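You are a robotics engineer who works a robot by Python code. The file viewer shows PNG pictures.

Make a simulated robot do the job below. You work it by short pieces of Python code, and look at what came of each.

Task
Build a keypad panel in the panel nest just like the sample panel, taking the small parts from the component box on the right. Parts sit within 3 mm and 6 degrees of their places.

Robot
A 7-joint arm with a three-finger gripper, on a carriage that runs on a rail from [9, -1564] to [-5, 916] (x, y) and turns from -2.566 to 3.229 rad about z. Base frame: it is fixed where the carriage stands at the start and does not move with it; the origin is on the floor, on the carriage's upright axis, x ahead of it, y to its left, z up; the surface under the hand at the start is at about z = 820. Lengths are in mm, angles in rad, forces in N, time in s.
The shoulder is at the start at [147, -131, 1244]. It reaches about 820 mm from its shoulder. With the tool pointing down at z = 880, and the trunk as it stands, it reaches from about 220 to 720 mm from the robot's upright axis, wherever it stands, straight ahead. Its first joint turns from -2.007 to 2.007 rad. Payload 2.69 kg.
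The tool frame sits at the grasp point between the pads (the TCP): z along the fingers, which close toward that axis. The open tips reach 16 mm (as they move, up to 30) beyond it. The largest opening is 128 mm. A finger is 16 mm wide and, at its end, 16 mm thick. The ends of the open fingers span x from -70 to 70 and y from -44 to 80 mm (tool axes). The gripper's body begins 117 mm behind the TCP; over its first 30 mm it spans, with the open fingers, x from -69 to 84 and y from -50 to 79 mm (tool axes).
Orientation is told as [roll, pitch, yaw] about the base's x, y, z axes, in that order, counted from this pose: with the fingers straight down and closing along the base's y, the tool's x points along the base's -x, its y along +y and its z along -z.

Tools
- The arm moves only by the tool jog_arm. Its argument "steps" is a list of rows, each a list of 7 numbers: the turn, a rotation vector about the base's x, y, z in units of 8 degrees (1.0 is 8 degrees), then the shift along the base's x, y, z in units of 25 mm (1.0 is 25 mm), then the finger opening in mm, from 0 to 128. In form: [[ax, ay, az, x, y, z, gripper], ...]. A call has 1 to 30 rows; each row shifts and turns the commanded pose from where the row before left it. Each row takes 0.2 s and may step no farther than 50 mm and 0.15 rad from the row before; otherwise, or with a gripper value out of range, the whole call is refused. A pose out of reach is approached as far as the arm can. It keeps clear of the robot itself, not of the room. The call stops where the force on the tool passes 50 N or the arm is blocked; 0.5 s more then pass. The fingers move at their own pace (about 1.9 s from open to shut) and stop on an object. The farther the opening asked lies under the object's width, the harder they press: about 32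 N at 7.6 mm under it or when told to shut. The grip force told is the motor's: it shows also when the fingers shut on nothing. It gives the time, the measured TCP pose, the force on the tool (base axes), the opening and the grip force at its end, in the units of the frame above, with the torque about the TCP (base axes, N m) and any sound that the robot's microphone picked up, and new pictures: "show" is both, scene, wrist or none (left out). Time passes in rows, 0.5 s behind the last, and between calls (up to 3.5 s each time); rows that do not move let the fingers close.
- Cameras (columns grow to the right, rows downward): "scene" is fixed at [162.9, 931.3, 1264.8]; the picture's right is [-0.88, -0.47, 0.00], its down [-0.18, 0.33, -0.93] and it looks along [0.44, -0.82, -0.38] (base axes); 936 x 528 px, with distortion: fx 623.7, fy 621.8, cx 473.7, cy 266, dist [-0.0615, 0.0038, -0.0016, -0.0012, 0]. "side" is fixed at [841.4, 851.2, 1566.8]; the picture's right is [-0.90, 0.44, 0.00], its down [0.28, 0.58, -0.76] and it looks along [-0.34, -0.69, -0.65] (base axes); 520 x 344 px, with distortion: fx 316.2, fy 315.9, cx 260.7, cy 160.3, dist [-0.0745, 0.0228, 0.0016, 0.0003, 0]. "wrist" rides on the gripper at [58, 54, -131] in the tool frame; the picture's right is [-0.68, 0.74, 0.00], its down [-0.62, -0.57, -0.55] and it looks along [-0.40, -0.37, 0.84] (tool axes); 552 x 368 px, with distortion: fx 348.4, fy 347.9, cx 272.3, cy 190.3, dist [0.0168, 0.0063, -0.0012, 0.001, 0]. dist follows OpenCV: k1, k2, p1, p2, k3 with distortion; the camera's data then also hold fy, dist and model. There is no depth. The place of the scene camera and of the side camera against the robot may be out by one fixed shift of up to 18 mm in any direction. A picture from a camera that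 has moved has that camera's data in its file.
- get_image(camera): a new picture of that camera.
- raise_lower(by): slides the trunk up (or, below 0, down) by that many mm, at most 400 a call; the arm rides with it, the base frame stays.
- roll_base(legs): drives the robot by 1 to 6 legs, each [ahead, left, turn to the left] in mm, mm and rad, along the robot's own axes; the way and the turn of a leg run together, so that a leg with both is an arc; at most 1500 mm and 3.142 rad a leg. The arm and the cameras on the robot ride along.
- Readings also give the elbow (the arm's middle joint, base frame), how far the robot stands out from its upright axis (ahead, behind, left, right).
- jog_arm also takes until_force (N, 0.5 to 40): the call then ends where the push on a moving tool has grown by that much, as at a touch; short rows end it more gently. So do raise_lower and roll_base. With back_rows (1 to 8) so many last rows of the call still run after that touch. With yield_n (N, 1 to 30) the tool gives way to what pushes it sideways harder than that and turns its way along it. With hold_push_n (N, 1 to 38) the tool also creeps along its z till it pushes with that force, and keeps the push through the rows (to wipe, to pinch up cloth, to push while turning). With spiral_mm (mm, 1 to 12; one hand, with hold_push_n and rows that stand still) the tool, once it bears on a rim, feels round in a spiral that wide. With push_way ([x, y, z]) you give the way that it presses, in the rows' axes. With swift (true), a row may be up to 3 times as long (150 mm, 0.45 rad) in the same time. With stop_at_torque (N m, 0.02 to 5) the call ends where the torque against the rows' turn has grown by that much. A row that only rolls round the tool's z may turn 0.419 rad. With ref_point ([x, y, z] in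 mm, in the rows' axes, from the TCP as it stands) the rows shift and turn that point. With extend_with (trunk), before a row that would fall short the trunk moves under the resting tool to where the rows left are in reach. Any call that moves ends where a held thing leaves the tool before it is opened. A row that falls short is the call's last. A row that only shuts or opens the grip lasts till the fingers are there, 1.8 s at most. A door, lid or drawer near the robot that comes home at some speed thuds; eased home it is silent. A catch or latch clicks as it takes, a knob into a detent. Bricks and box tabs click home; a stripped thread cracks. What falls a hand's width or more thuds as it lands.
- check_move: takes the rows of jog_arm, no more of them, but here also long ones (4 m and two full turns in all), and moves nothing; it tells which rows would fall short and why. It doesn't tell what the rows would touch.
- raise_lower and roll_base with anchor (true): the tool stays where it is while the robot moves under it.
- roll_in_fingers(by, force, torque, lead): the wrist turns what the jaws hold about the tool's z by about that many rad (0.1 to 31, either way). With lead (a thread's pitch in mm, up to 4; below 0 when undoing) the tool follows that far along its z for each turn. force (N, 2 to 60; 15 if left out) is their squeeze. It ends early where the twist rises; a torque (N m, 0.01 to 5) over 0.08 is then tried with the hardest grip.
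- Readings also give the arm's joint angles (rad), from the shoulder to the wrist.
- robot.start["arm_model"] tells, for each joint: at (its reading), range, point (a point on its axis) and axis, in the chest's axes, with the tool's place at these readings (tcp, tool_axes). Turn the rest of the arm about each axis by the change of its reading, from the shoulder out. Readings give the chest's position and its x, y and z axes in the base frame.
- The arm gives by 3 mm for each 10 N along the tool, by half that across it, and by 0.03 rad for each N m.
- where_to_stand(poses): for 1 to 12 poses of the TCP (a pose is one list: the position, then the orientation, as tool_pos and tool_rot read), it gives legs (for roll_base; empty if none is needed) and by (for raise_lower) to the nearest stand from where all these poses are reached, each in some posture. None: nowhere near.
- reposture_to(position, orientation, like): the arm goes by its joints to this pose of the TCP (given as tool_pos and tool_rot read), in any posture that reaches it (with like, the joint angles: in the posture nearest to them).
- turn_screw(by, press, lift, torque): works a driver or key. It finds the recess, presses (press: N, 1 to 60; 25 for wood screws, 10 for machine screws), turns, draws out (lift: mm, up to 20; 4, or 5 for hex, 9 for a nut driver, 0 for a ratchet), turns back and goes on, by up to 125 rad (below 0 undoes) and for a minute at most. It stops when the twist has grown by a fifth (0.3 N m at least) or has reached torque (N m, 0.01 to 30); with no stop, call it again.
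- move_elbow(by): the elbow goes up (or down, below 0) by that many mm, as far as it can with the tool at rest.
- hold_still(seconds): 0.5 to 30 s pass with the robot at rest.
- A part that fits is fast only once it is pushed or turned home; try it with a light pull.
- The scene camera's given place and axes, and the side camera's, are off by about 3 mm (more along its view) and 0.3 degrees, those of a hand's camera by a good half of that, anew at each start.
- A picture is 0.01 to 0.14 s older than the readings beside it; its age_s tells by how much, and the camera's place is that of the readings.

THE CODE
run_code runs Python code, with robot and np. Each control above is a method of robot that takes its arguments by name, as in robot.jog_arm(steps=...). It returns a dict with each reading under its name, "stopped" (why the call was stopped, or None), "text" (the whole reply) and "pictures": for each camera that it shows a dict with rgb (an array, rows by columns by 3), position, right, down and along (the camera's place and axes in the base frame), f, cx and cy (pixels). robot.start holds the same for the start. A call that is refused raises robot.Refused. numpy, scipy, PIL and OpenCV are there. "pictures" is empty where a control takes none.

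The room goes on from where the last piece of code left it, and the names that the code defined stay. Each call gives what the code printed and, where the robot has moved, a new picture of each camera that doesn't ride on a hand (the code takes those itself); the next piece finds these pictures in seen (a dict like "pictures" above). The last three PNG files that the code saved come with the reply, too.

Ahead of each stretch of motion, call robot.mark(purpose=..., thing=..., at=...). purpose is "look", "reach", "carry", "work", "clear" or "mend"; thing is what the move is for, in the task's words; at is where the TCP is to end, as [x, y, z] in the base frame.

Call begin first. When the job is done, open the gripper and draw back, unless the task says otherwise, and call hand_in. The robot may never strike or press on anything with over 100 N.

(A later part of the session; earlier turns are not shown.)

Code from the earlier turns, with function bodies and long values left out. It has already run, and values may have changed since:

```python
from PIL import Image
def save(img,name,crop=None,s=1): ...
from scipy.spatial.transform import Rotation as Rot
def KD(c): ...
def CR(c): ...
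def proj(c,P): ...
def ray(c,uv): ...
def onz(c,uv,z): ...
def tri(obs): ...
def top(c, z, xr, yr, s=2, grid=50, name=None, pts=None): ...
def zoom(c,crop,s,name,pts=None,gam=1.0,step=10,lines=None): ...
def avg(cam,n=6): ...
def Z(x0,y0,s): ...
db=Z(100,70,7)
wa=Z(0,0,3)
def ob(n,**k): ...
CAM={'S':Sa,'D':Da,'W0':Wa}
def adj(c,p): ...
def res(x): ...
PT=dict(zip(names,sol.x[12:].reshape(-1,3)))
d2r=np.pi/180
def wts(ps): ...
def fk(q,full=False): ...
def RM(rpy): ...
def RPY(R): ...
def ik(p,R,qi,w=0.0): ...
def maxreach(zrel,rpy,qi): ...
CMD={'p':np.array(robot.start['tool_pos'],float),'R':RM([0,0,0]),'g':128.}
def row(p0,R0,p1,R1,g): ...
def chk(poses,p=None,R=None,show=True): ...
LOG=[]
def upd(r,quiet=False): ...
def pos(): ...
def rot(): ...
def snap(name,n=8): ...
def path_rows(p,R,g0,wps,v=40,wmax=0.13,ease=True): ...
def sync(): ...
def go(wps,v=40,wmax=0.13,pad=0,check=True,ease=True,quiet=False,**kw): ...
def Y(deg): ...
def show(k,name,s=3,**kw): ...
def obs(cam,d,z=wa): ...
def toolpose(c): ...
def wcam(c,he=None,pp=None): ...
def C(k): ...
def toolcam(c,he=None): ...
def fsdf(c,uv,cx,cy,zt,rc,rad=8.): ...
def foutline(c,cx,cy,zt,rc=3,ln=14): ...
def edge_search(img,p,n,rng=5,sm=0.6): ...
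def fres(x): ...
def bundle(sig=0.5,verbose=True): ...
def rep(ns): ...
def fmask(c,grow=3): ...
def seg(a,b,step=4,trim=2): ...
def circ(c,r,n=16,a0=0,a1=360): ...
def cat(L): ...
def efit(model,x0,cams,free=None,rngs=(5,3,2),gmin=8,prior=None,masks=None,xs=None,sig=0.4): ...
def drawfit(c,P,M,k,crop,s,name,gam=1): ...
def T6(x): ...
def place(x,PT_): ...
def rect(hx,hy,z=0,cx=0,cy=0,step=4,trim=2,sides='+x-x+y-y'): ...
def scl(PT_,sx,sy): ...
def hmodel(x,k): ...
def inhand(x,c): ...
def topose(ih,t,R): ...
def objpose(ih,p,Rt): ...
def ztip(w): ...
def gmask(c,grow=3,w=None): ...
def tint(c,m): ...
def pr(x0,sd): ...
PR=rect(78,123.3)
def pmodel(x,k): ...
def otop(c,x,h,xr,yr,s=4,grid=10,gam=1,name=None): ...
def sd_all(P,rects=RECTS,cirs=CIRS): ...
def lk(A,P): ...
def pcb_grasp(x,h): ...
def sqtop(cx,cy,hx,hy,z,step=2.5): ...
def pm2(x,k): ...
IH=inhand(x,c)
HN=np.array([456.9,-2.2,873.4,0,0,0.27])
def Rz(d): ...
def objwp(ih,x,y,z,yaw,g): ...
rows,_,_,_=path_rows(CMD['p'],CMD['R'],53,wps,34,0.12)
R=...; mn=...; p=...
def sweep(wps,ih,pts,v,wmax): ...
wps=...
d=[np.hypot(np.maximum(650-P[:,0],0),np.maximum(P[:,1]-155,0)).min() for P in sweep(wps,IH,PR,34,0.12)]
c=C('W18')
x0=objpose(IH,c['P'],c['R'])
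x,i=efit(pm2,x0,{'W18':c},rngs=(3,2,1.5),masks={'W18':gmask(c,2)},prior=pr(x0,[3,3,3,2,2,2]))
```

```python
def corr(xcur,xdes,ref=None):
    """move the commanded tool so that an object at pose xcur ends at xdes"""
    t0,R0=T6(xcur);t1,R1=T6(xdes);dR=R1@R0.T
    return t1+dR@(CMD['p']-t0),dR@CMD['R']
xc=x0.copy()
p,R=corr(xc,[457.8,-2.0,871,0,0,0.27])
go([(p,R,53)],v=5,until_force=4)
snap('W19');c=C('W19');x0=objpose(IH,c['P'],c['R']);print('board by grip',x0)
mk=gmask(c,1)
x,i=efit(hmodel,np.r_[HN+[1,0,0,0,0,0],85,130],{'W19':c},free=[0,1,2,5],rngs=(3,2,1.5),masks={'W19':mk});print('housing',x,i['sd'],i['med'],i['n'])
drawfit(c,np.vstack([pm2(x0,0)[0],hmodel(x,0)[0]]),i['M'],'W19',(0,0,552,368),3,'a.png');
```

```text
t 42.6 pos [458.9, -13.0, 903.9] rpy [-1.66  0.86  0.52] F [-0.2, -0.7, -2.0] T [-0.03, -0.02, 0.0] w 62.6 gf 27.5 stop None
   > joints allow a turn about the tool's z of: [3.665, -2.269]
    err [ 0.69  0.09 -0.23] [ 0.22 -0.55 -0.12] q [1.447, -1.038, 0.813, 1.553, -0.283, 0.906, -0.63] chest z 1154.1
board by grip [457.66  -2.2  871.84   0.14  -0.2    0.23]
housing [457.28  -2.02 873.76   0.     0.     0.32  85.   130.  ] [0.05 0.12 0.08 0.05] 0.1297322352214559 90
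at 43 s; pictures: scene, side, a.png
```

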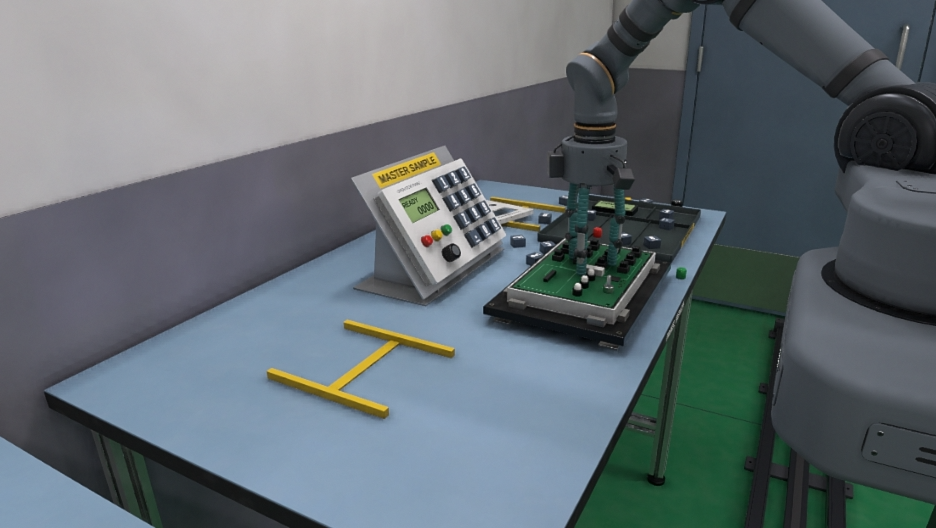

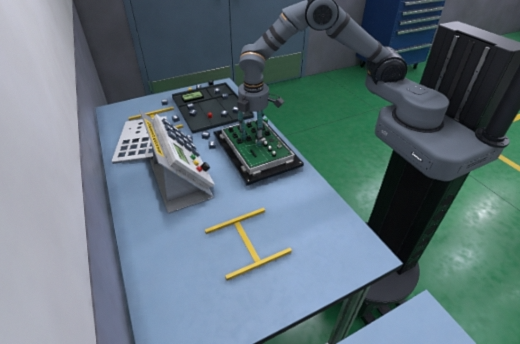

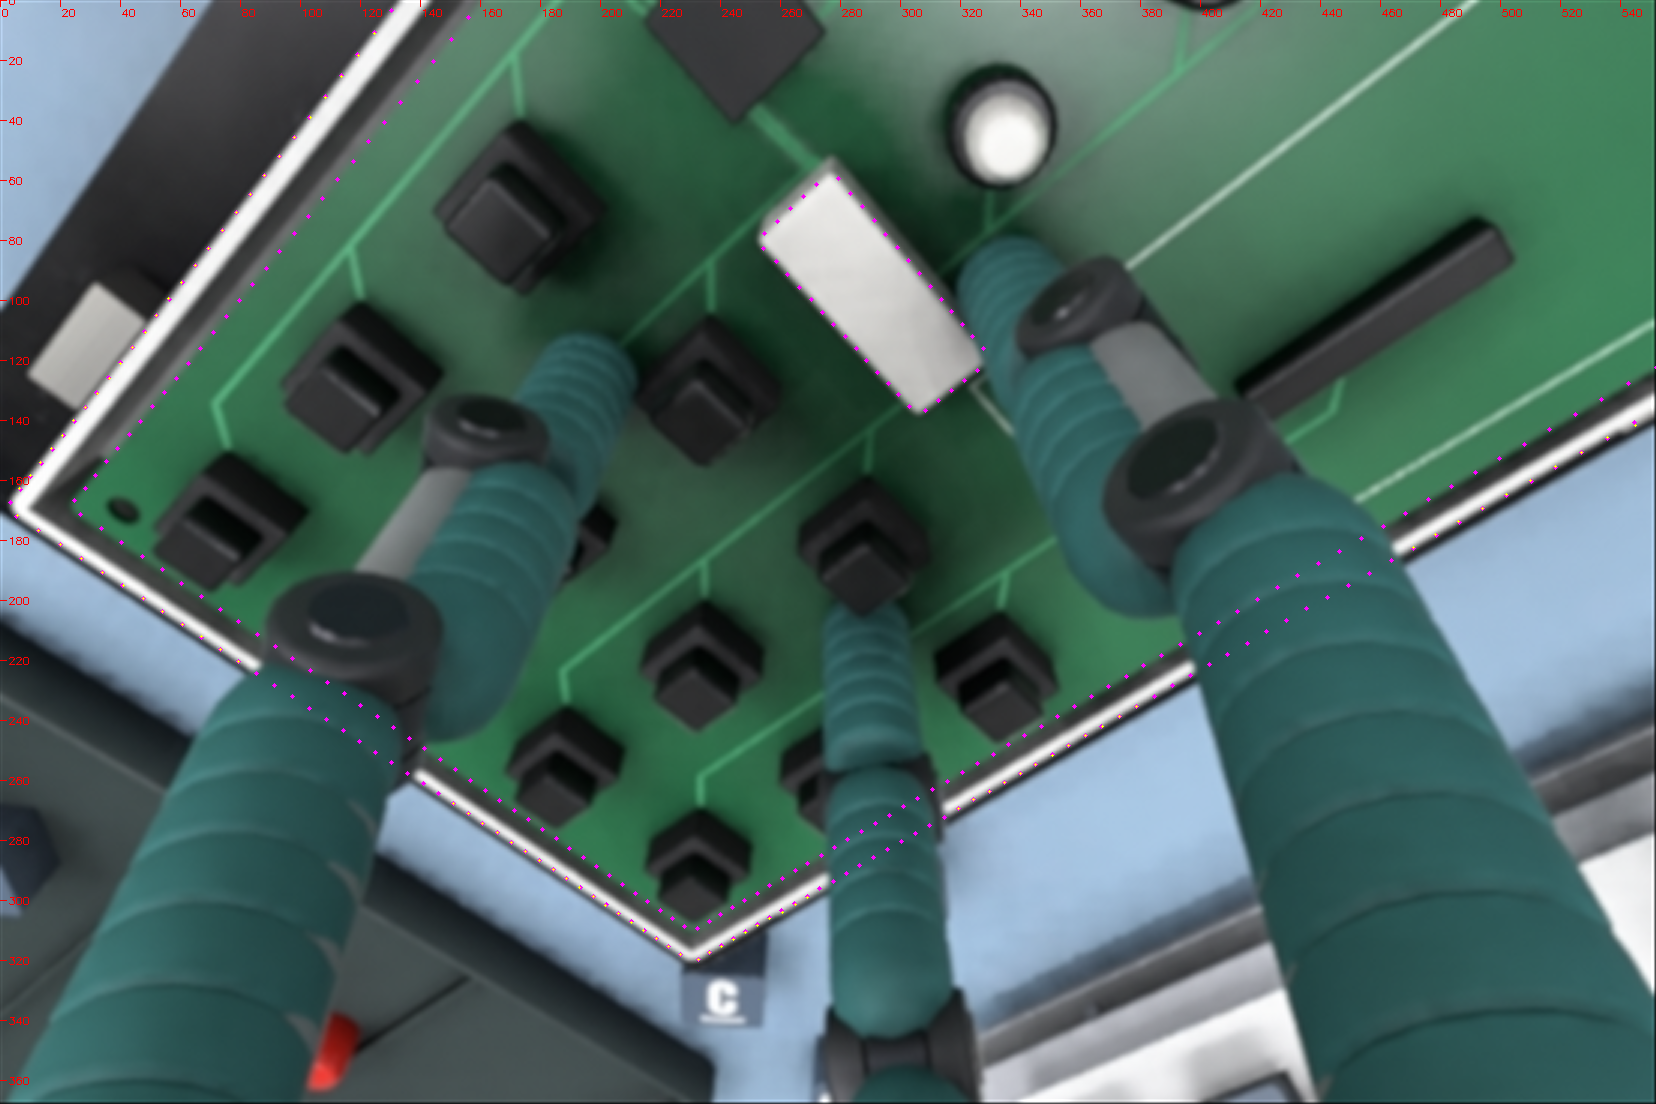

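```python
t,Rb=T6(x0);print('hole',onz(c,wa(122,510),(t+Rb@[-71,-115.5,0])[2]),'pin',T6(x)[0]+T6(x)[1]@[-71,-115.5,-7])
HN=x[:6].copy()
p,R=corr(x0,[457.3,-2.0,871.84,0,0,0.3])
go([(p+[0,0,-18],R,53)],v=2.5,until_force=6,ease=False)
snap('W20');c=C('W20');x0=objpose(IH,c['P'],c['R']);print('board by grip',x0)
x,i=efit(hmodel,np.r_[HN,85,130],{'W20':c},free=[0,1,2,5],rngs=(3,2,1.5),masks={'W20':mk});print('housing',x,i['sd'],i['med'],i['n'])
drawfit(c,np.vstack([pm2(x0,0)[0],hmodel(x,0)[0]]),i['M'],'W20',(0,0,552,368),3,'a.png');
CAM['S20'],_=avg('scene',2);zoom(CAM['S20'],(470,200,700,360),6,'b.png',gam=0.8);
```

```text
hole [ 386.61 -119.34  871.31] pin [ 386.92 -117.91  866.76]
t 44.9 pos [458.6, -13.4, 890.4] rpy [-1.66  1.09  0.63] F [-0.3, 0.5, -0.4] T [0.07, -0.16, -0.04] w 62.5 gf 27.3 stop stopped in row 8: the force on the tool changed by as much as was asked; the commanded pose now lies on the row's line, as far along as the tool got
   > joints allow a turn about the tool's z of: [3.665, -2.269]
   > stopped in row 8: the force on the tool changed by as much as was asked; the commanded pose now lies on the row's line, as far along as the tool got
board by grip [457.15  -3.55 857.83   0.04  -0.01   0.27]
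housing [456.81  -2.89 872.73   0.     0.     0.32  85.   130.  ] [0.04 0.12 0.07 0.05] 0.14742227027490631 84
at 45 s; pictures: scene, side, a.png, b.png
```

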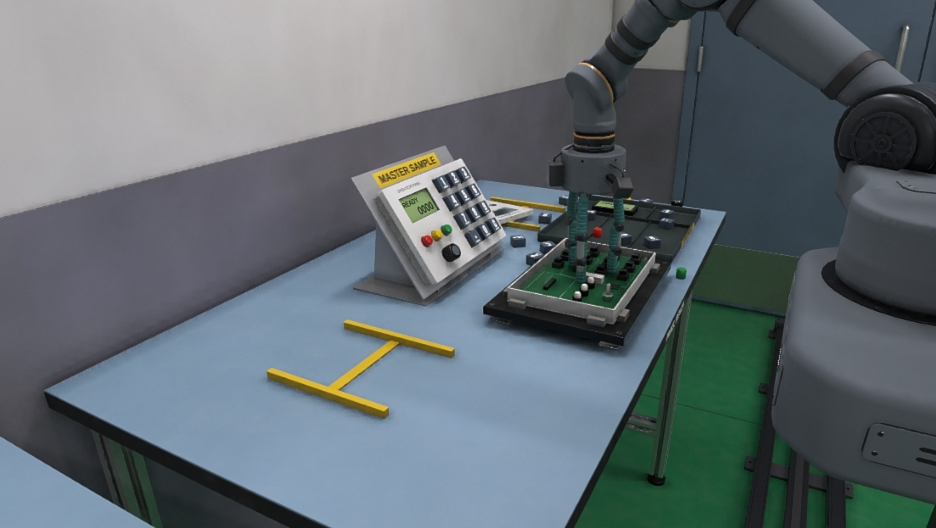

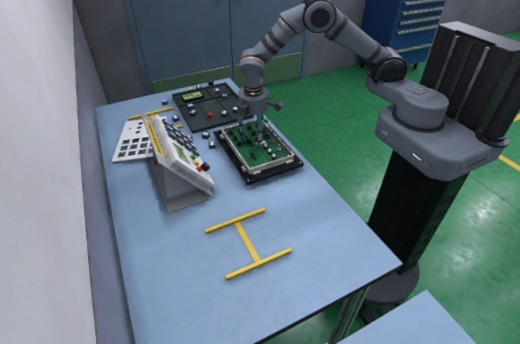

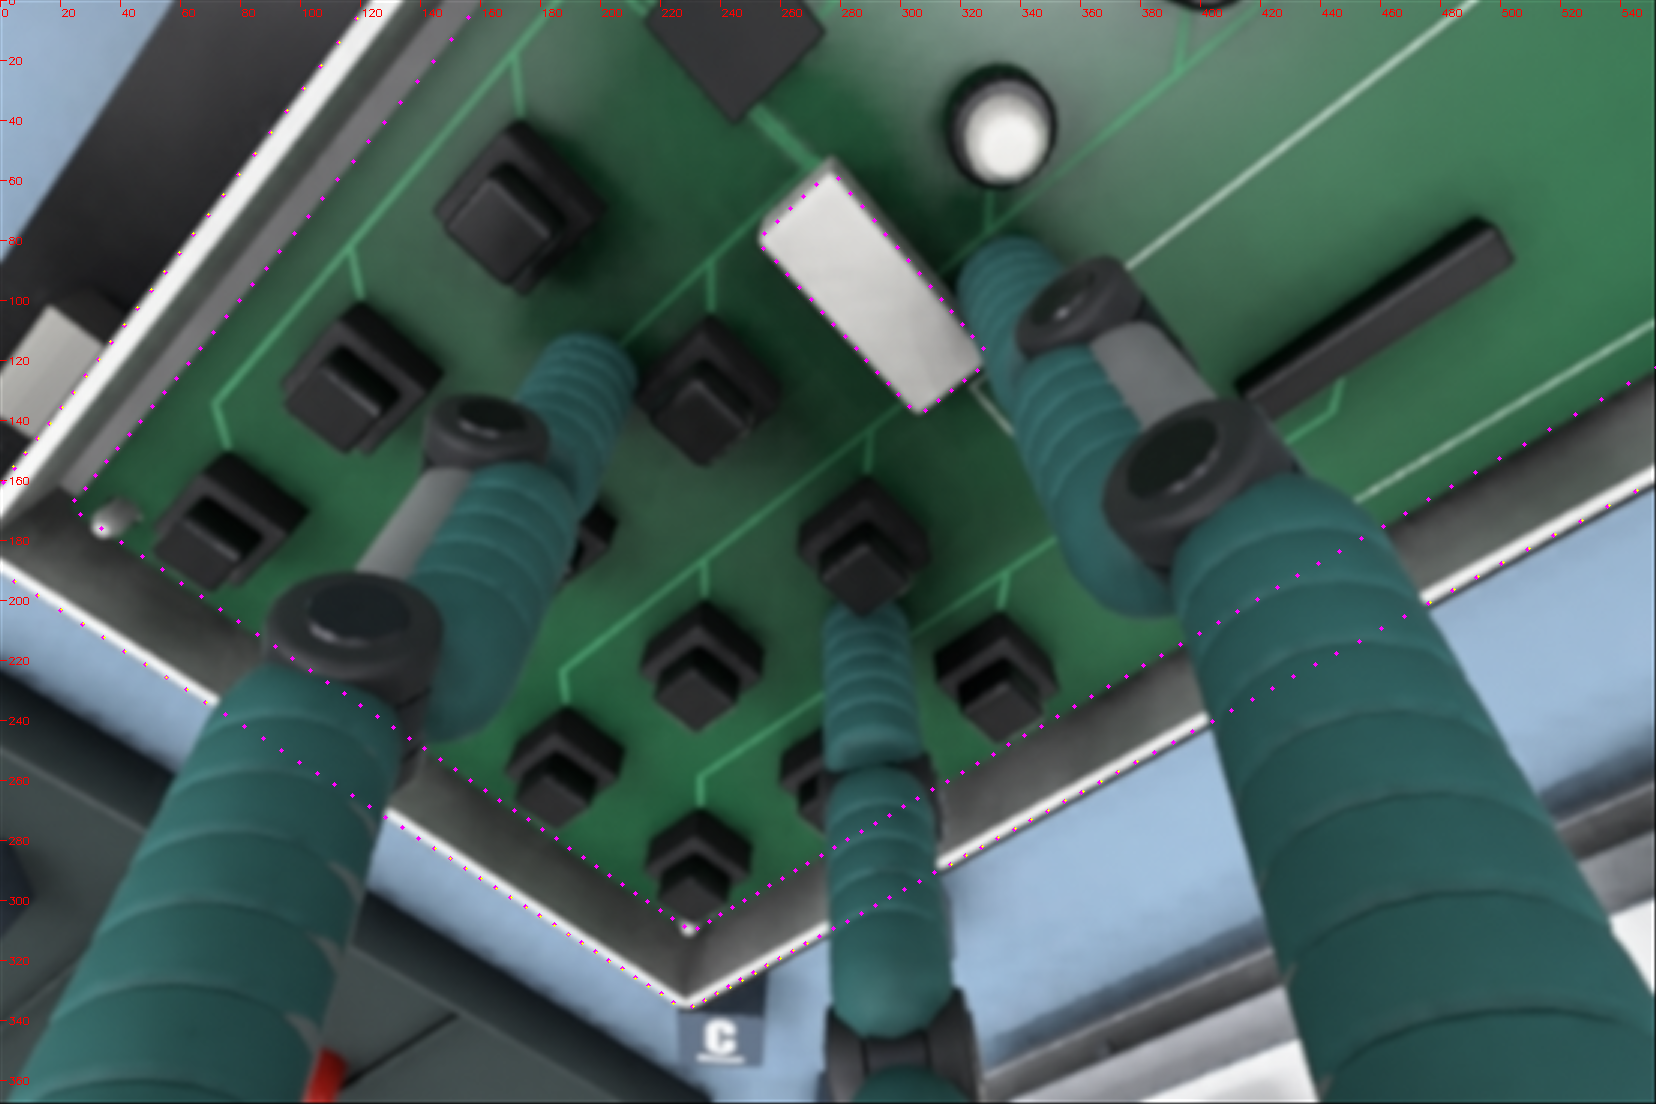

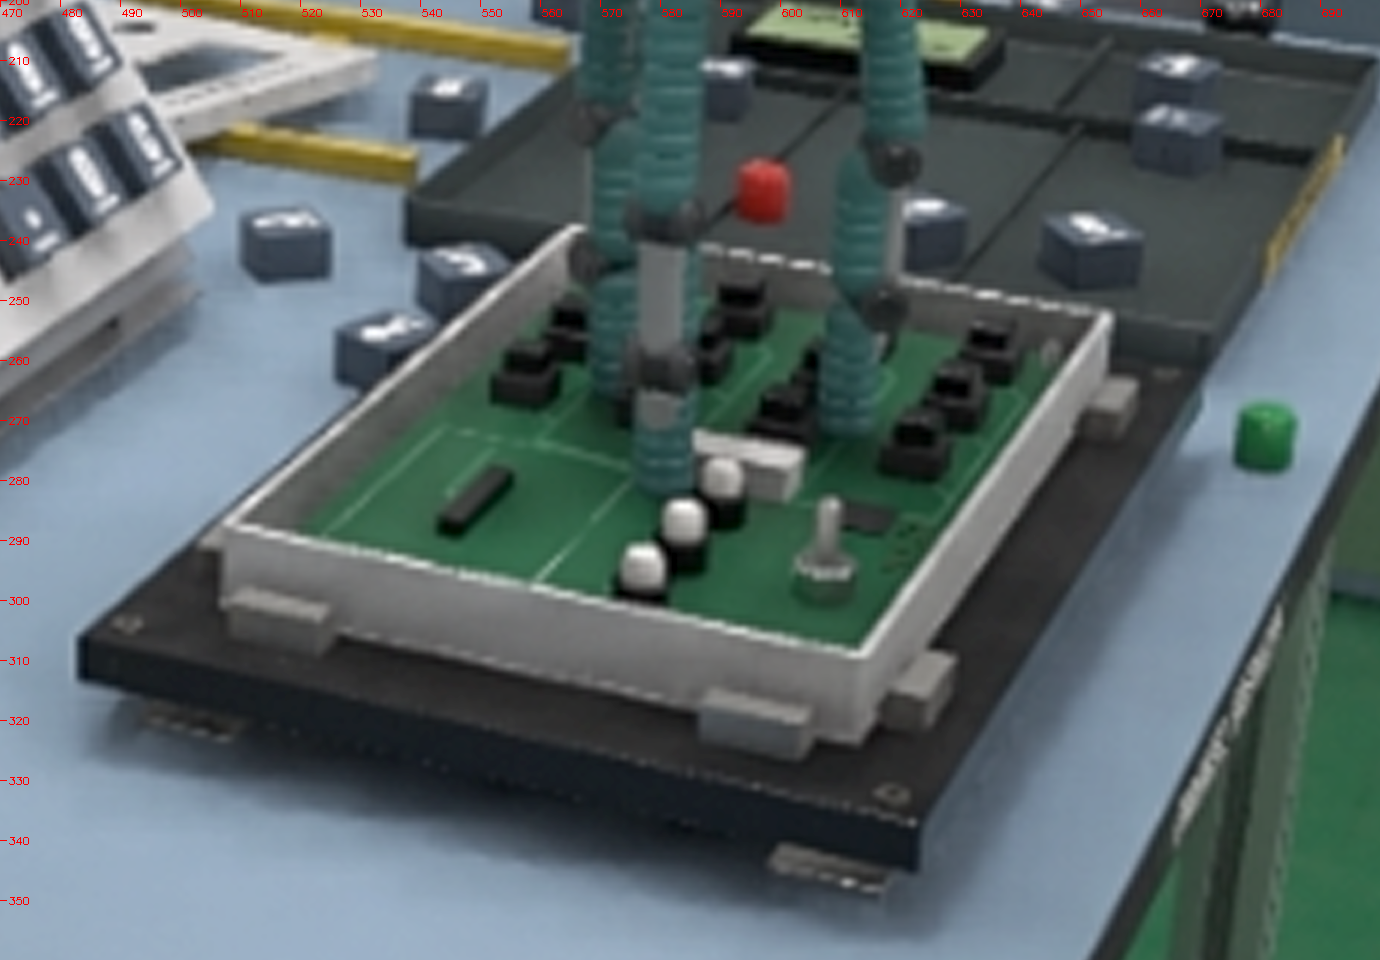

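```python
robot.mark(purpose='work',thing='circuit board',at=[458.6,-13.4,889])
go([(CMD['p']+[0,0,-7],None,53)],v=1.5,until_force=14,ease=False)
snap('W21');c=C('W21');x0=objpose(IH,c['P'],c['R']);print('board by grip',x0)
x,i=efit(hmodel,np.r_[HN,85,130],{'W21':c},free=[0,1,2,5],rngs=(3,2,1.5),masks={'W21':mk});print('housing',x,i['sd'],i['med'],i['n'])
xb,i=efit(pm2,x0,{'W21':c},rngs=(3,2,1.5),masks={'W21':gmask(c,2)},prior=pr(x0,[3,3,3,2,2,2]));print('board',xb,i['sd'],i['med'],i['n'])
drawfit(c,np.vstack([pm2(x0,0)[0],hmodel(x,0)[0]]),i['M'],'W21',(0,0,552,368),2,'a.png');
```

```text
t 46.7 pos [458.6, -13.3, 891.6] rpy [-1.66  1.09  0.63] F [0.5, -0.7, -1.4] T [-0.02, 0.03, 0.0] w 62.5 gf 27.5 stop stopped in row 5: the force on the tool changed by as much as was asked; the commanded pose now lies on the row's line, as far along as the tool got
   > joints allow a turn about the tool's z of: [3.491, -2.269]
   > stopped in row 5: the force on the tool changed by as much as was asked; the commanded pose now lies on the row's line, as far along as the tool got
board by grip [457.42  -2.42 858.42   0.11  -0.05   0.29]
housing [457.24 -13.05 873.37   0.     0.     0.37  85.   130.  ] [  0.98 135.59   0.22   0.06] 0.11955658250963141 56
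board [457.38  -2.46 858.65   0.01  -0.17   0.29] [0.04 0.06 0.1  0.04 0.07 0.04] 0.08841965156984545 120
at 47 s; pictures: scene, side, a.png
```

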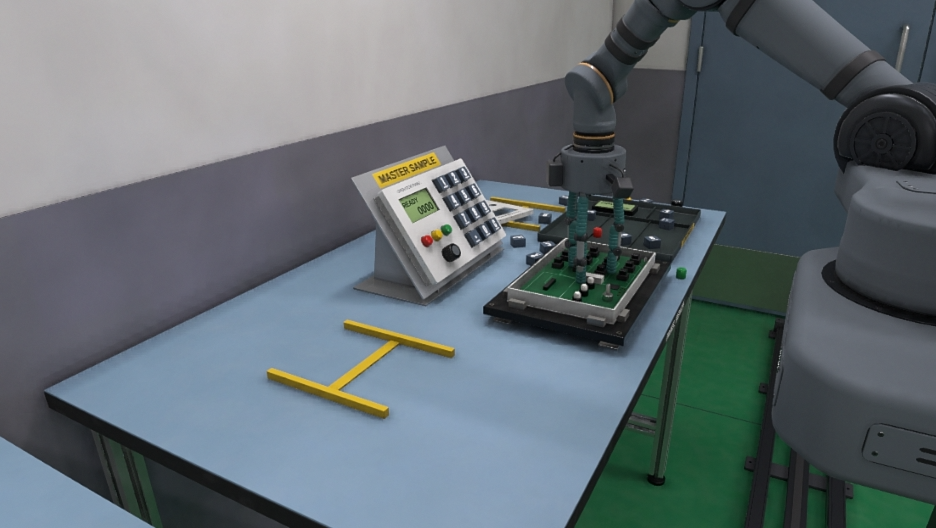

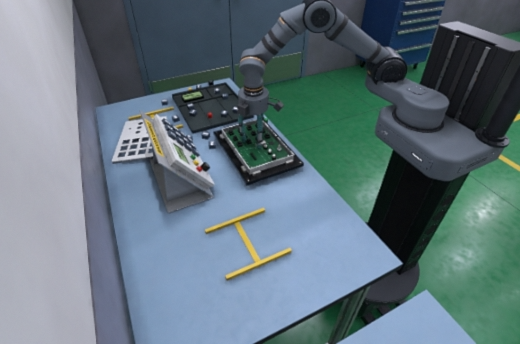

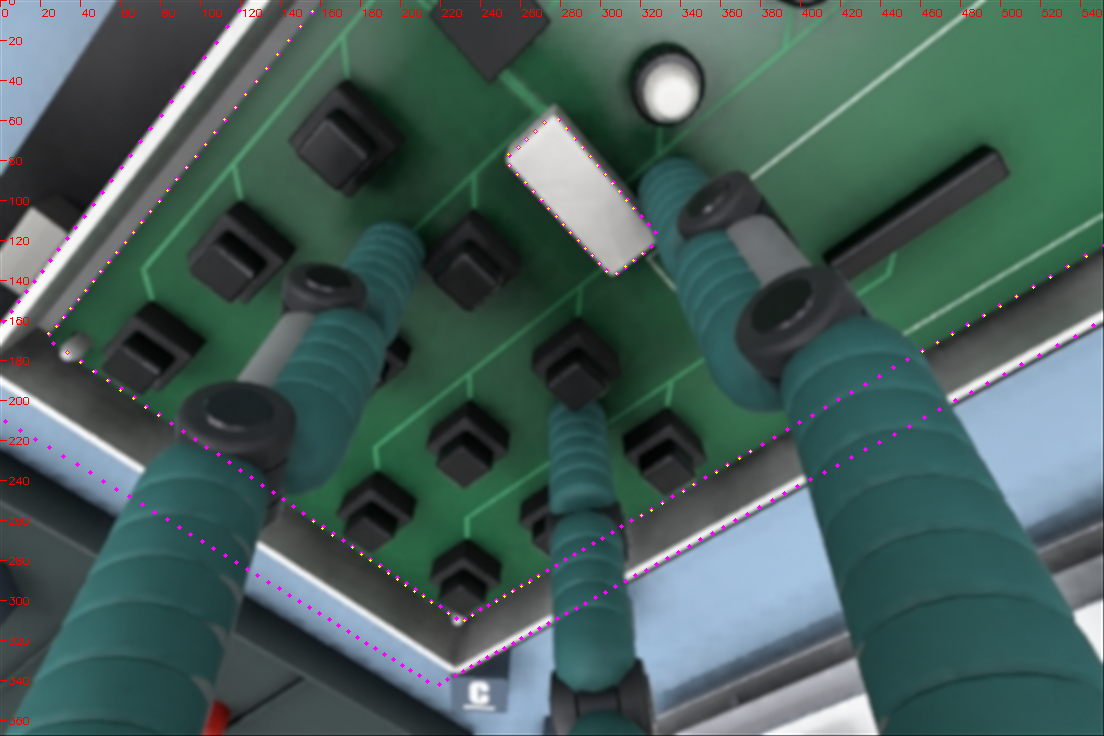

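```python
robot.mark(purpose='clear',thing='circuit board',at=[470,-13,975])
go([(CMD['p'],None,71)],check=False,quiet=True)
go([(CMD['p']+[0,0,28],None,71)],v=15,quiet=True)
go([([490,10,975],Y(0),98)],v=30,pad=1)
snap('W22');show('W22','a.png',3)
robot.mark(purpose='reach',thing='display',at=[552,-500,862])
def roll(dy):
    p0=pos();R0=rot();r=upd(robot.roll_base(legs=[[0,dy,0]]));print(r['robot x, y, heading'],r['chest position'])
    ch0=np.array(LOG[-2]['chest position']);ch1=np.array(r['chest position'])
    CMD['p']=CMD['p']+0.5*((pos()-p0)+(ch1-ch0))
roll(-250);snap('W23');show('W23','b.png',3)
roll(-250);snap('W24');show('W24','c.png',3)
```

```text
t 49.6 pos [487.9, 9.7, 971.5] rpy [-0.29  0.52  0.4 ] F [0.0, 0.0, -0.2] T [0.02, 0.01, -0.03] w 98.2 gf 0.0 stop None
   > joints allow a turn about the tool's z of: [3.665, -2.269]
    err [-2.1 -0.3 -3.5] [-0.29  0.51  0.4 ] q [1.316, -0.939, 0.693, 1.468, -0.323, 1.157, -0.698] chest z 1154.1
t 51.7 pos [488.6, -242.2, 971.0] rpy [-0.29  0.52  0.4 ] F [0.8, 0.8, -0.1] T [0.02, 0.01, -0.01] w 98.2 gf 0.0 stop None
[-1.9, 67.0, -0.004] [-1.7, 66.9, 1153.3]
t 53.9 pos [491.3, -494.7, 972.2] rpy [-0.17  0.52  0.57] F [-0.3, -0.8, 0.1] T [0.02, -0.03, 0.02] w 98.2 gf 0.2 stop None
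[-0.5, -186.0, 0.005] [0.2, -186.7, 1154.8]
at 54 s; pictures: scene, side, a.png, b.png, c.png
```

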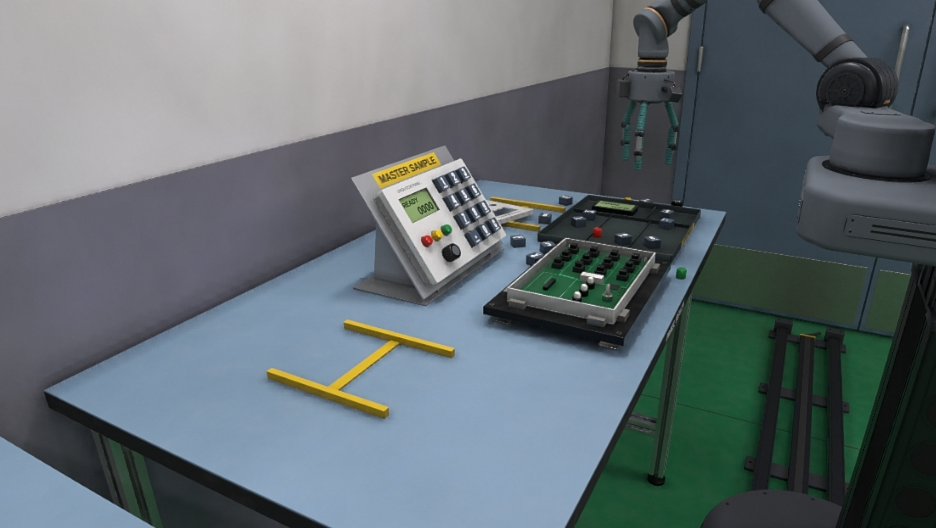

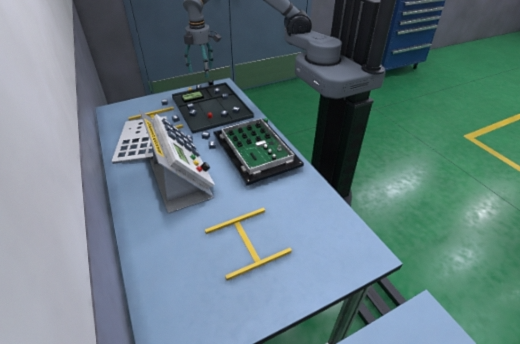

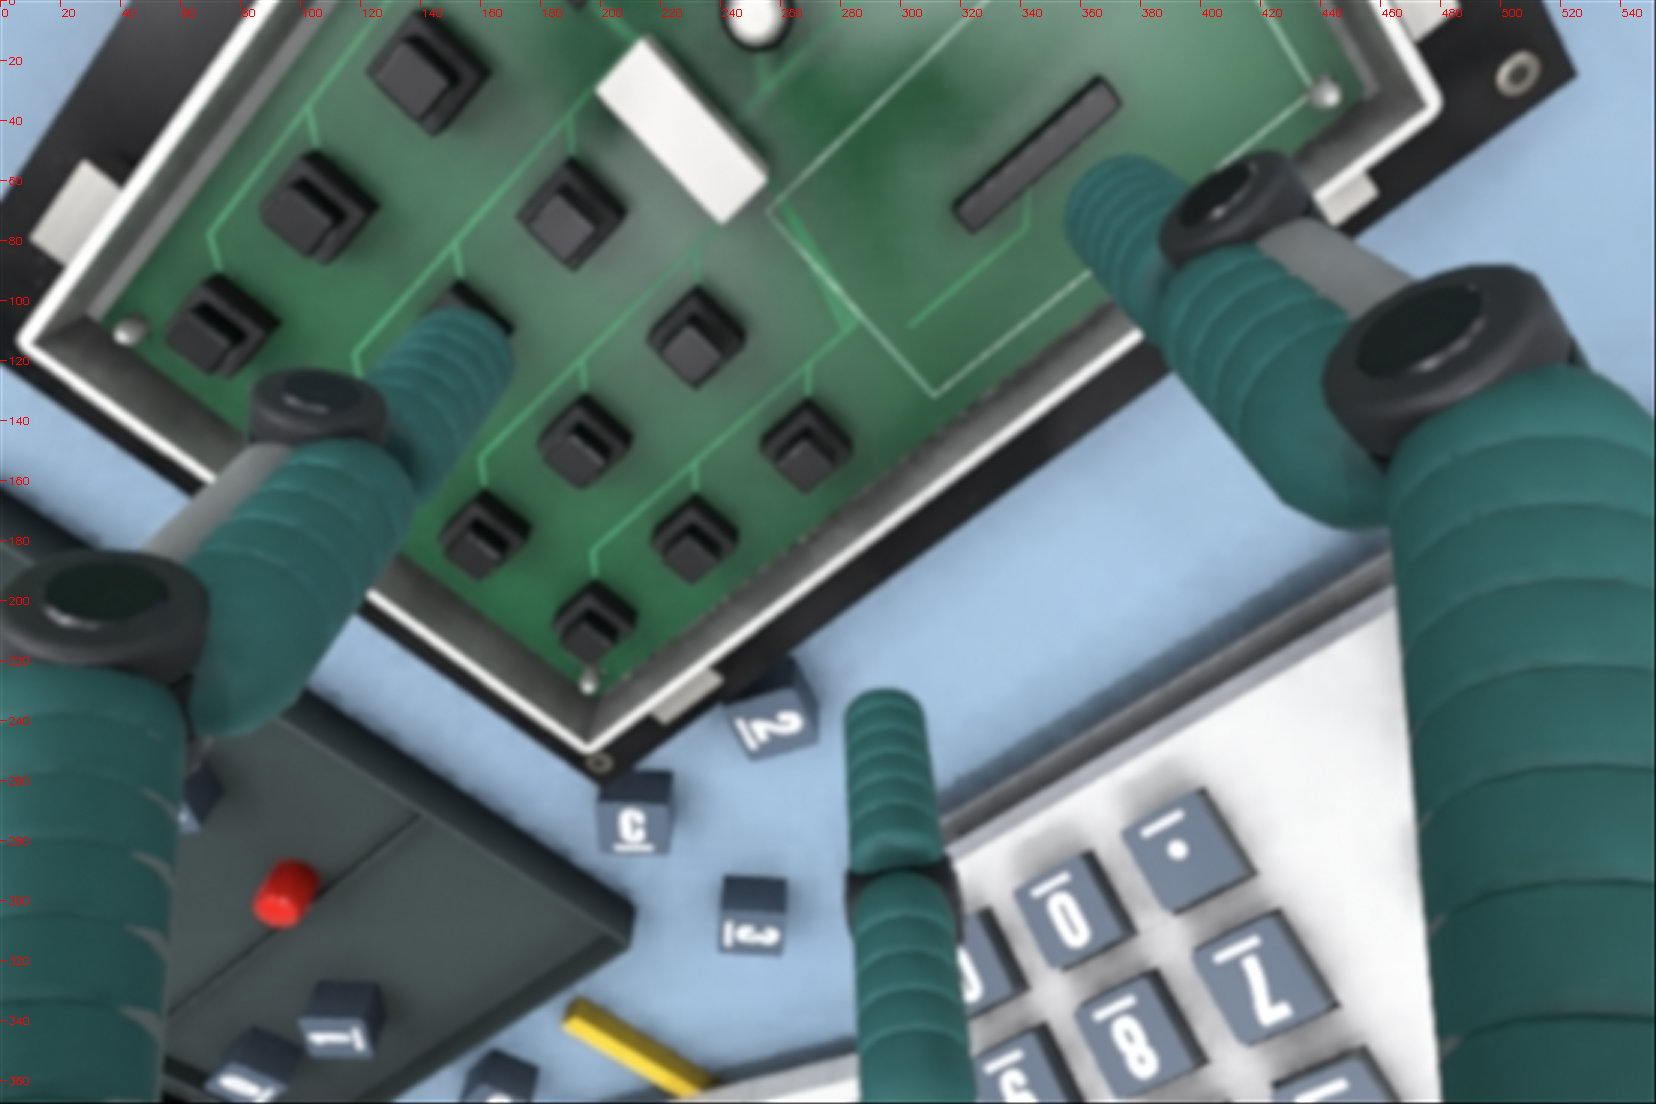

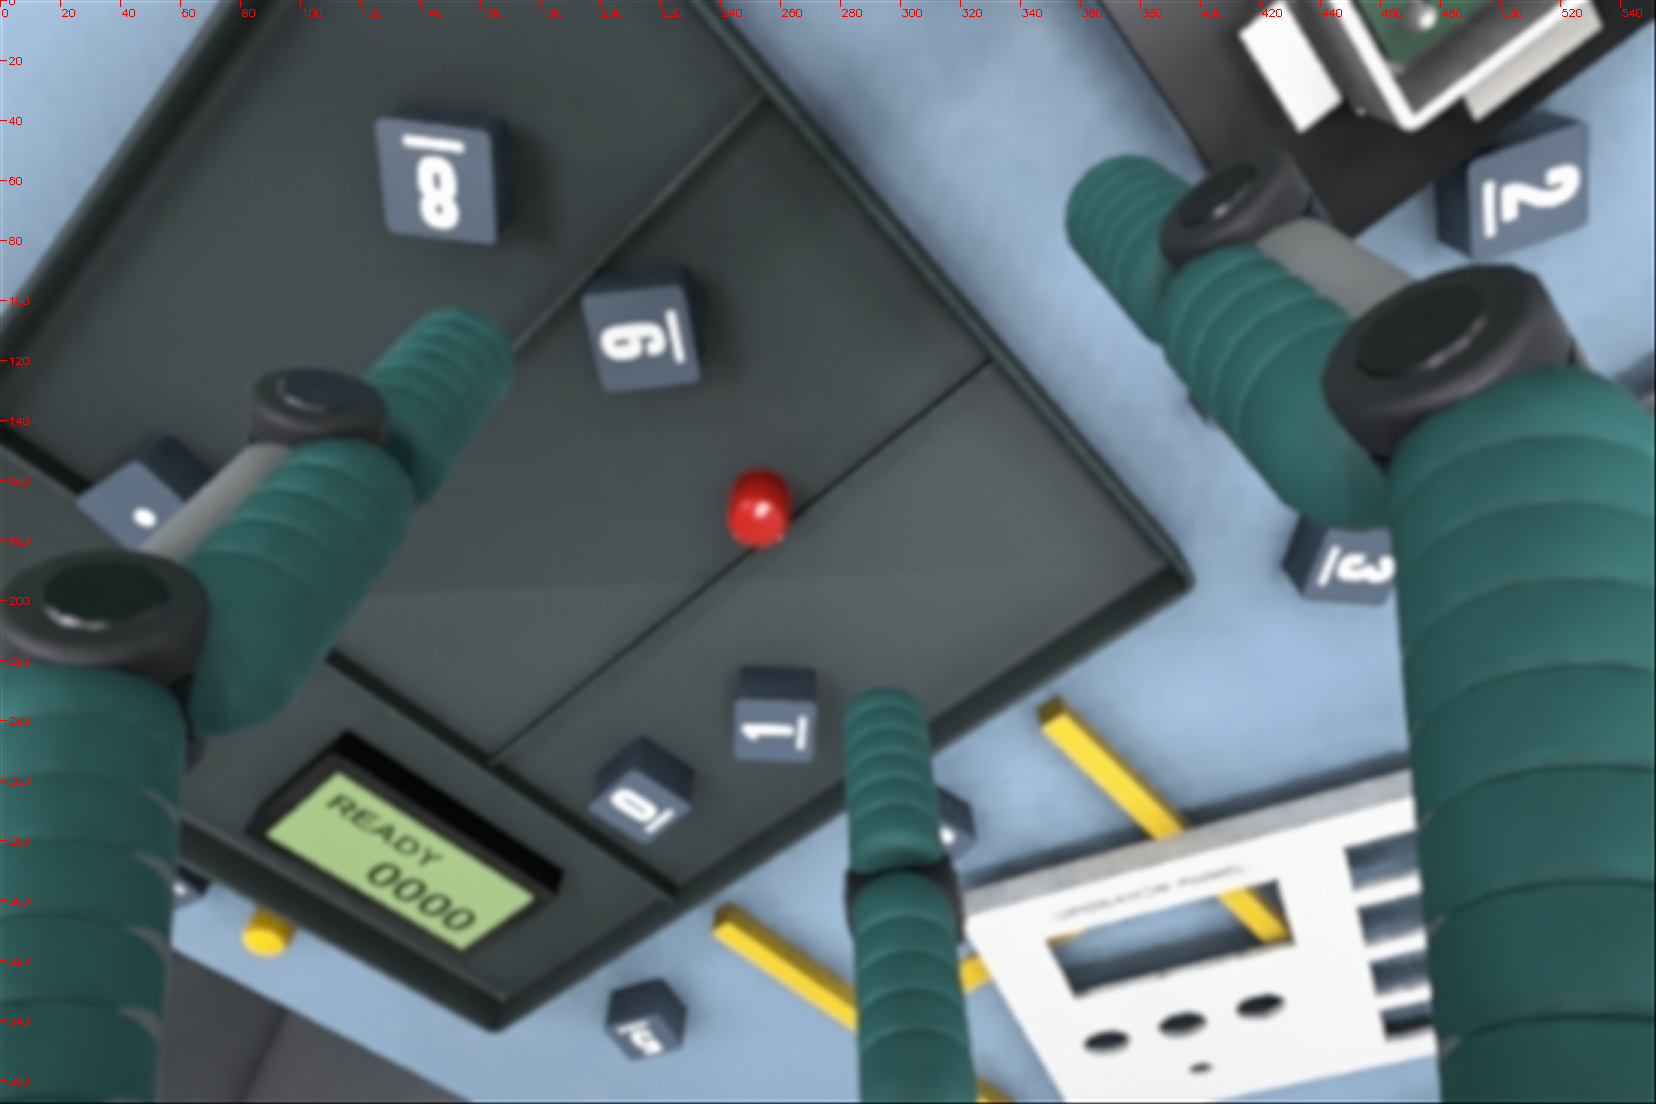

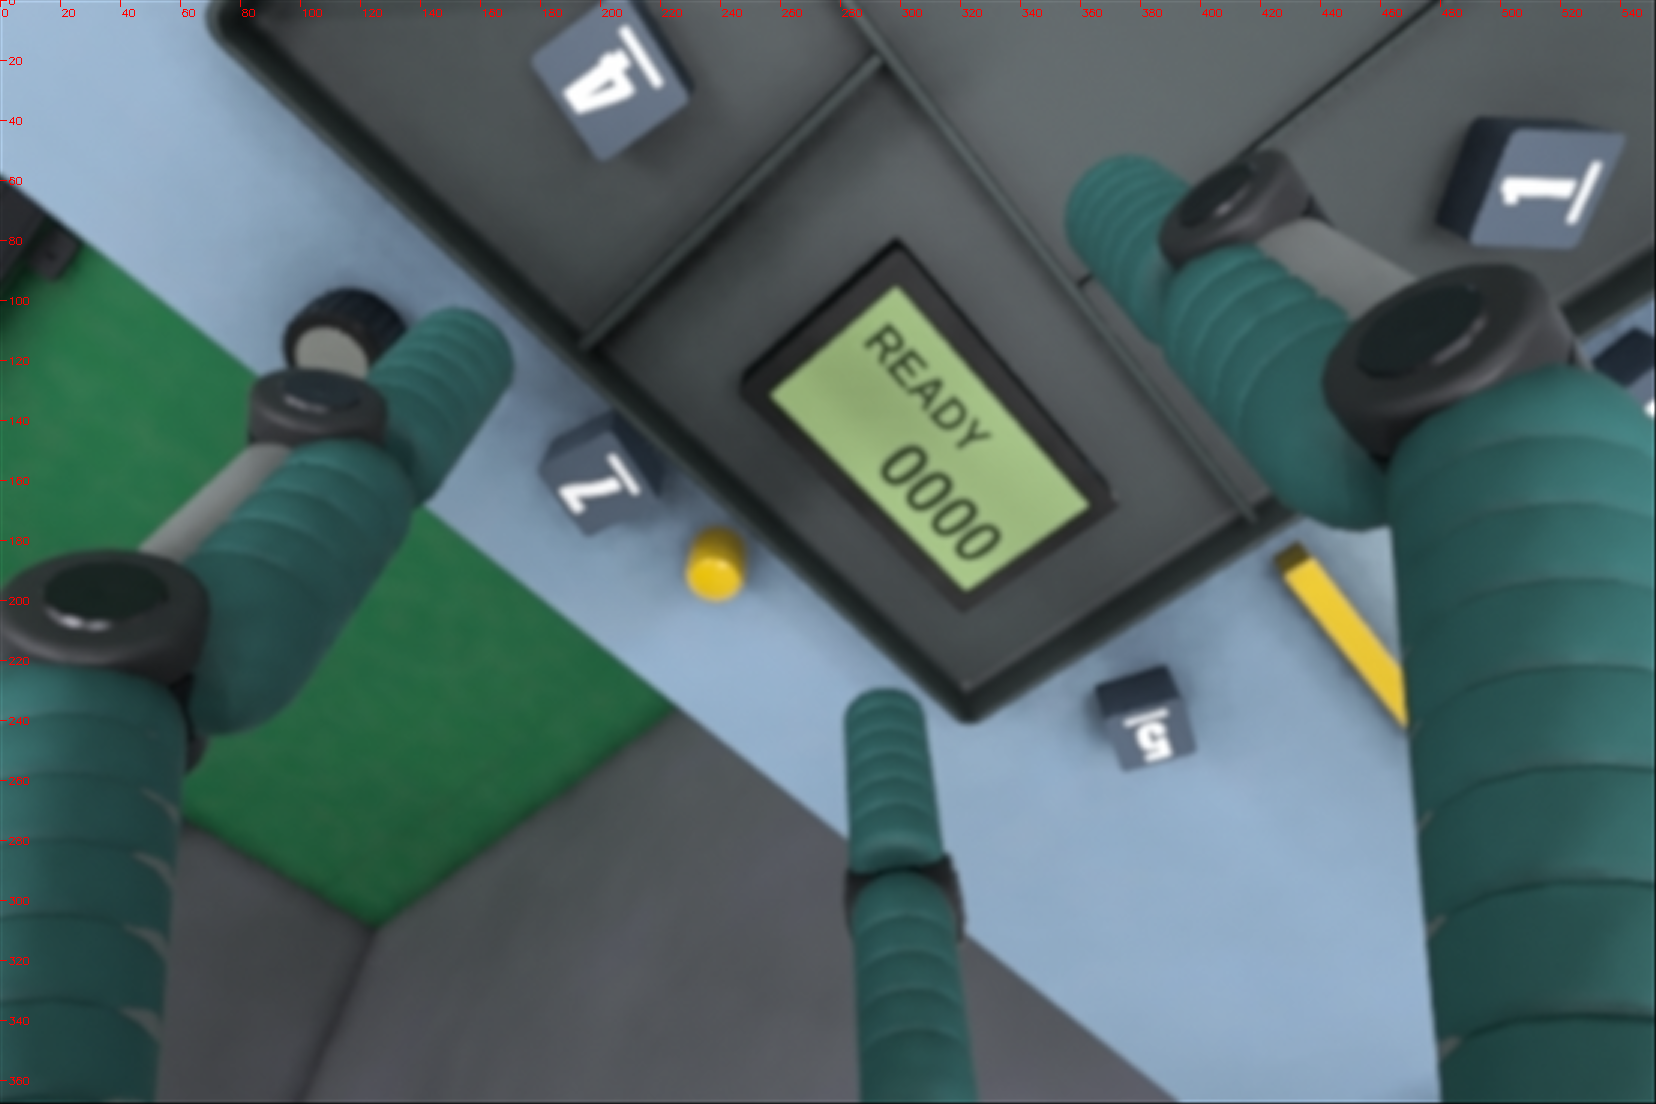

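```python
obs('W22',{'s++':(1518,74),'s+-':(599,762),'N++':(1443,105),'N+-':(588,753),'k2':(771,725),'kC':(633,828),'k3':(752,933),'red':(279,907),'k1':(335,1037),'r4a':(571,1019),'pinA':(589,685)})
obs('W23',{'k8':(437,180),'k6':(641,337),'k2':(1530,195),'red':(758,520),'k1':(774,732),'k0':(640,809),'k5':(641,1037),'d1':(338,771),'d2':(535,898),'d3':(464,951),'d4':(265,834),'yel':(264,940),'r3a':(722,928),'r4a':(1054,719),'N+-':(1412,131),'pinA':(1426,18),'fTL':(962,916),'bx++':(1196,585),'bx+-':(497,1032),'fL0':(1106,1041),'fL1':(1182,1023),'fL2':(1261,1005),'fK':(1201,1068),'fw1':(1047,940),'fw2':(1279,880),'fw3':(1295,944),'fw4':(1075,997)})
obs('W24',{'k4':(612,78),'k1':(1547,188),'k7':(599,484),'yel':(715,578),'k5':(1150,733),'d1':(897,286),'d2':(1090,505),'d3':(967,592),'d4':(769,395),'r3a':(1299,567),'bx+-':(969,724)})
obs('W0',{'bx+-':(988,781),'fL0':(1492,789),'fL1':(1560,770),'fK':(1561,816),'fw1':(1475,684),'fw4':(1481,743)})
obs('W1',{'bx+-':(587,1038),'bx++':(1020,767),'fL0':(996,1038),'fL1':(1047,1026),'fL2':(1097,1013),'fK':(1064,1055),'fw2':(1099,934),'fw3':(1111,972)})
obs('W2',{'bx++':(1063,952)})
obs('D',{'fL0':(281,371),'fL1':(271,400),'fL2':(262,432),'fK':(207,407),'fBR':(80,638)},db)
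import time;t0=time.time();names=bundle();print(time.time()-t0)
rep(['s--','s+-','s-+','s++','N++','N+-','pinA','d1','d2','d3','d4','bx++','bx+-','fTL','fBL','fL0','fL1','fL2','fK','fw1','fw2','fw3','fw4','k0','k1','k2','k3','k4','k5','k6','k7','k8','k9','kC','k.','red','yel','grn','knob'])
zd=np.mean([PT['d%d'%k][2] for k in (1,2,3,4)])
ims=[top(C(k),zd,(485,625),(-575,-445),5,grid=10) for k in ('W23','W24')]
Image.fromarray((255*(np.hstack(ims)/255.)**0.55).astype(np.uint8)).save('a.png')
zoom(CAM['W23'],(70,230,200,335),10,'b.png',gam=0.45);
```

```text
S [ 6.18 -5.24  3.26] [ 0.05 -0.04  0.21]
D [  4.1  -11.35  -0.09] [ 0.1  -0.05  0.13]
he [-0.95 -1.38  2.74] [-0.1  -0.09 -0.07]
rms 0.6959433284981259
W0 [0.17 0.22 0.23] [0.01 0.   0.01]
W1 [-0.39  0.38 -0.31] [ 0.06  0.01 -0.02]
W10 [0.31 0.04 0.1 ] [ 0.   -0.   -0.01]
W11 [-0.21  0.29  0.1 ] [ 0.06 -0.01  0.01]
W12 [-0.47 -0.8  -0.08] [-0.02  0.01  0.01]
W13 [ 0.53  0.08 -0.34] [ 0.01 -0.01  0.  ]
W2 [-0.16 -0.35  0.  ] [-0.    0.01 -0.  ]
W22 [0.04 0.13 0.26] [-0.01 -0.   -0.  ]
W23 [ 0.44  0.03 -0.14] [ 0.02 -0.   -0.02]
W24 [-0.05 -0.21  0.13] [-0.01 -0.01 -0.01]
W3 [-0.43 -0.18 -0.09] [-0.03  0.04 -0.01]
W4 [0.37 0.26 0.22] [ 0.   -0.04  0.06]
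W5 [-0.09 -0.09 -0.01] [0.   0.01 0.  ]
W9 [-0.02 -0.1  -0.13] [-0.01 -0.    0.  ]
17.26181435585022
s-- [ 358.1 -152.4  849.6] W1:0.2 W2:0.1 S:0.2
s+- [ 558.1 -151.6  849.6] W1:0.3 W2:0.3 W3:0.4 S:0.1 W22:0.4
s-+ [355.9 147.8 850.1] W3:0.2 W4:0.1 S:0.1 D:0.4 W9:0.1 W10:0.2
s++ [556.5 148.8 849.5] W3:0.2 W4:0.3 S:0.1 D:0.7 W11:0.3 W22:0.1
N++ [540.8 128.2 872.2] W11:1.1 S11:0.4 W22:0.4
N+- [ 541.7 -131.1  873.6] W11:0.3 S11:0.2 W22:0.3 W23:0.4
pinA [ 528.3 -118.   865.4] W11:1.0 S11:0.2 W22:0.1 W23:0.5
d1 [ 509.6 -485.2  836.4] W0:0.1 S:2.3 D:0.7 W1:0.1 W23:0.3 W24:0.3
d2 [ 596.9 -484.5  836.3] W0:0.3 S:0.4 D:0.7 W1:0.3 W23:0.7 W24:0.1
d3 [ 597.8 -529.9  836.8] W0:0.5 S:0.4 D:0.9 W1:0.4 W23:0.3 W24:0.7
d4 [ 509.5 -529.7  837.6] W0:0.2 S:0.5 D:1.1 W1:0.4 W23:0.4 W24:0.1
bx++ [ 637.1 -224.8  838.2] W23:0.1 W1:0.1 W2:0.1
bx+- [ 639.3 -560.9  838. ] W23:0.2 W24:0.1 W0:0.4 W1:0.3
fTL [ 706.4 -367.4  841.9] W0:0.4 S:0.5 D:0.2 W23:0.1
fBL [ 872.7 -424.5  831.8] W0:0.2 D:0.5
fL0 [ 817.1 -375.7  835.7] W23:0.2 W0:0.4 W1:0.5 D:0.2
fL1 [ 828.  -345.4  835.2] W23:0.2 W0:0.2 W1:0.1 D:0.2
fL2 [ 838.2 -314.8  835. ] W23:0.2 W1:0.2 D:0.2
fK [ 864.2 -357.7  833. ] W23:0.1 W0:0.1 W1:0.2 D:0.3
fw1 [ 740.6 -352.8  840.1] W23:0.2 W0:0.2
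fw2 [ 779.1 -272.7  832.2] W23:0.2 W1:0.3
fw3 [ 803.5 -283.1  840.8] W23:0.2 W1:0.4
fw4 [ 780.  -366.4  838.4] W23:0.2 W0:0.2
k0 [ 587.3 -415.7  842.5] W0:0.6 S:0.2 D:0.1 W1:0.5 W23:0.3
k1 [ 592.3 -356.6  842.4] W0:1.6 S:0.4 D:0.3 W1:0.5 W2:0.2 W22:0.2 W23:0.5 W24:0.3
k2 [ 591.9 -107.7  837.7] W1:0.3 W2:0.3 D:0.4 W11:1.7 W22:0.7 W23:0.2
k3 [ 665.3 -187.9  835.5] W1:1.2 W2:0.4 W3:0.3 S:0.5 W22:0.4
k4 [ 428.6 -501.9  842.6] W0:1.2 S:0.3 D:0.5 W1:0.4 W2:1.0 W24:0.2
k5 [ 683.2 -518.8  837.2] W0:0.2 S:0.4 D:0.4 W1:0.5 W23:0.6 W24:0.3
k6 [ 472.4 -289.8  842.5] W1:0.5 W2:0.4 S:0.5 D:0.1 W23:0.4
k7 [ 497.2 -585.1  837.4] W0:0.2 S:0.4 D:0.3 W1:0.1 W24:0.1
k8 [ 413.8 -297.5  841.9] W1:0.8 W2:0.1 S:0.1 D:0.1 W23:0.1
k9 [ 673.1 -355.3  837.6] W0:0.1 S:0.1 D:0.2
kC [ 594.7 -179.   836. ] W1:0.2 W2:0.4 W3:0.2 D:0.3 W22:0.2
k. [ 414.6 -435.4  839.8] W0:0.4 S:0.2 D:0.2 W1:0.7 W2:0.6
red [ 532.3 -305.9  840.2] W1:0.4 W2:0.1 S:0.6 D:0.4 W22:0.2 W23:0.2
yel [ 542.4 -583.4  836.2] W0:0.4 S:0.5 D:0.0 W1:0.5 W23:0.2 W24:0.3
grn [ 329.9 -168.3  837.1] W1:0.2 W2:0.2 S:0.2
knob [ 426.2 -609.7  838.1] W0:0.2 S:0.3 D:0.6 W1:0.4
at 54 s; pictures: a.png, b.png
```

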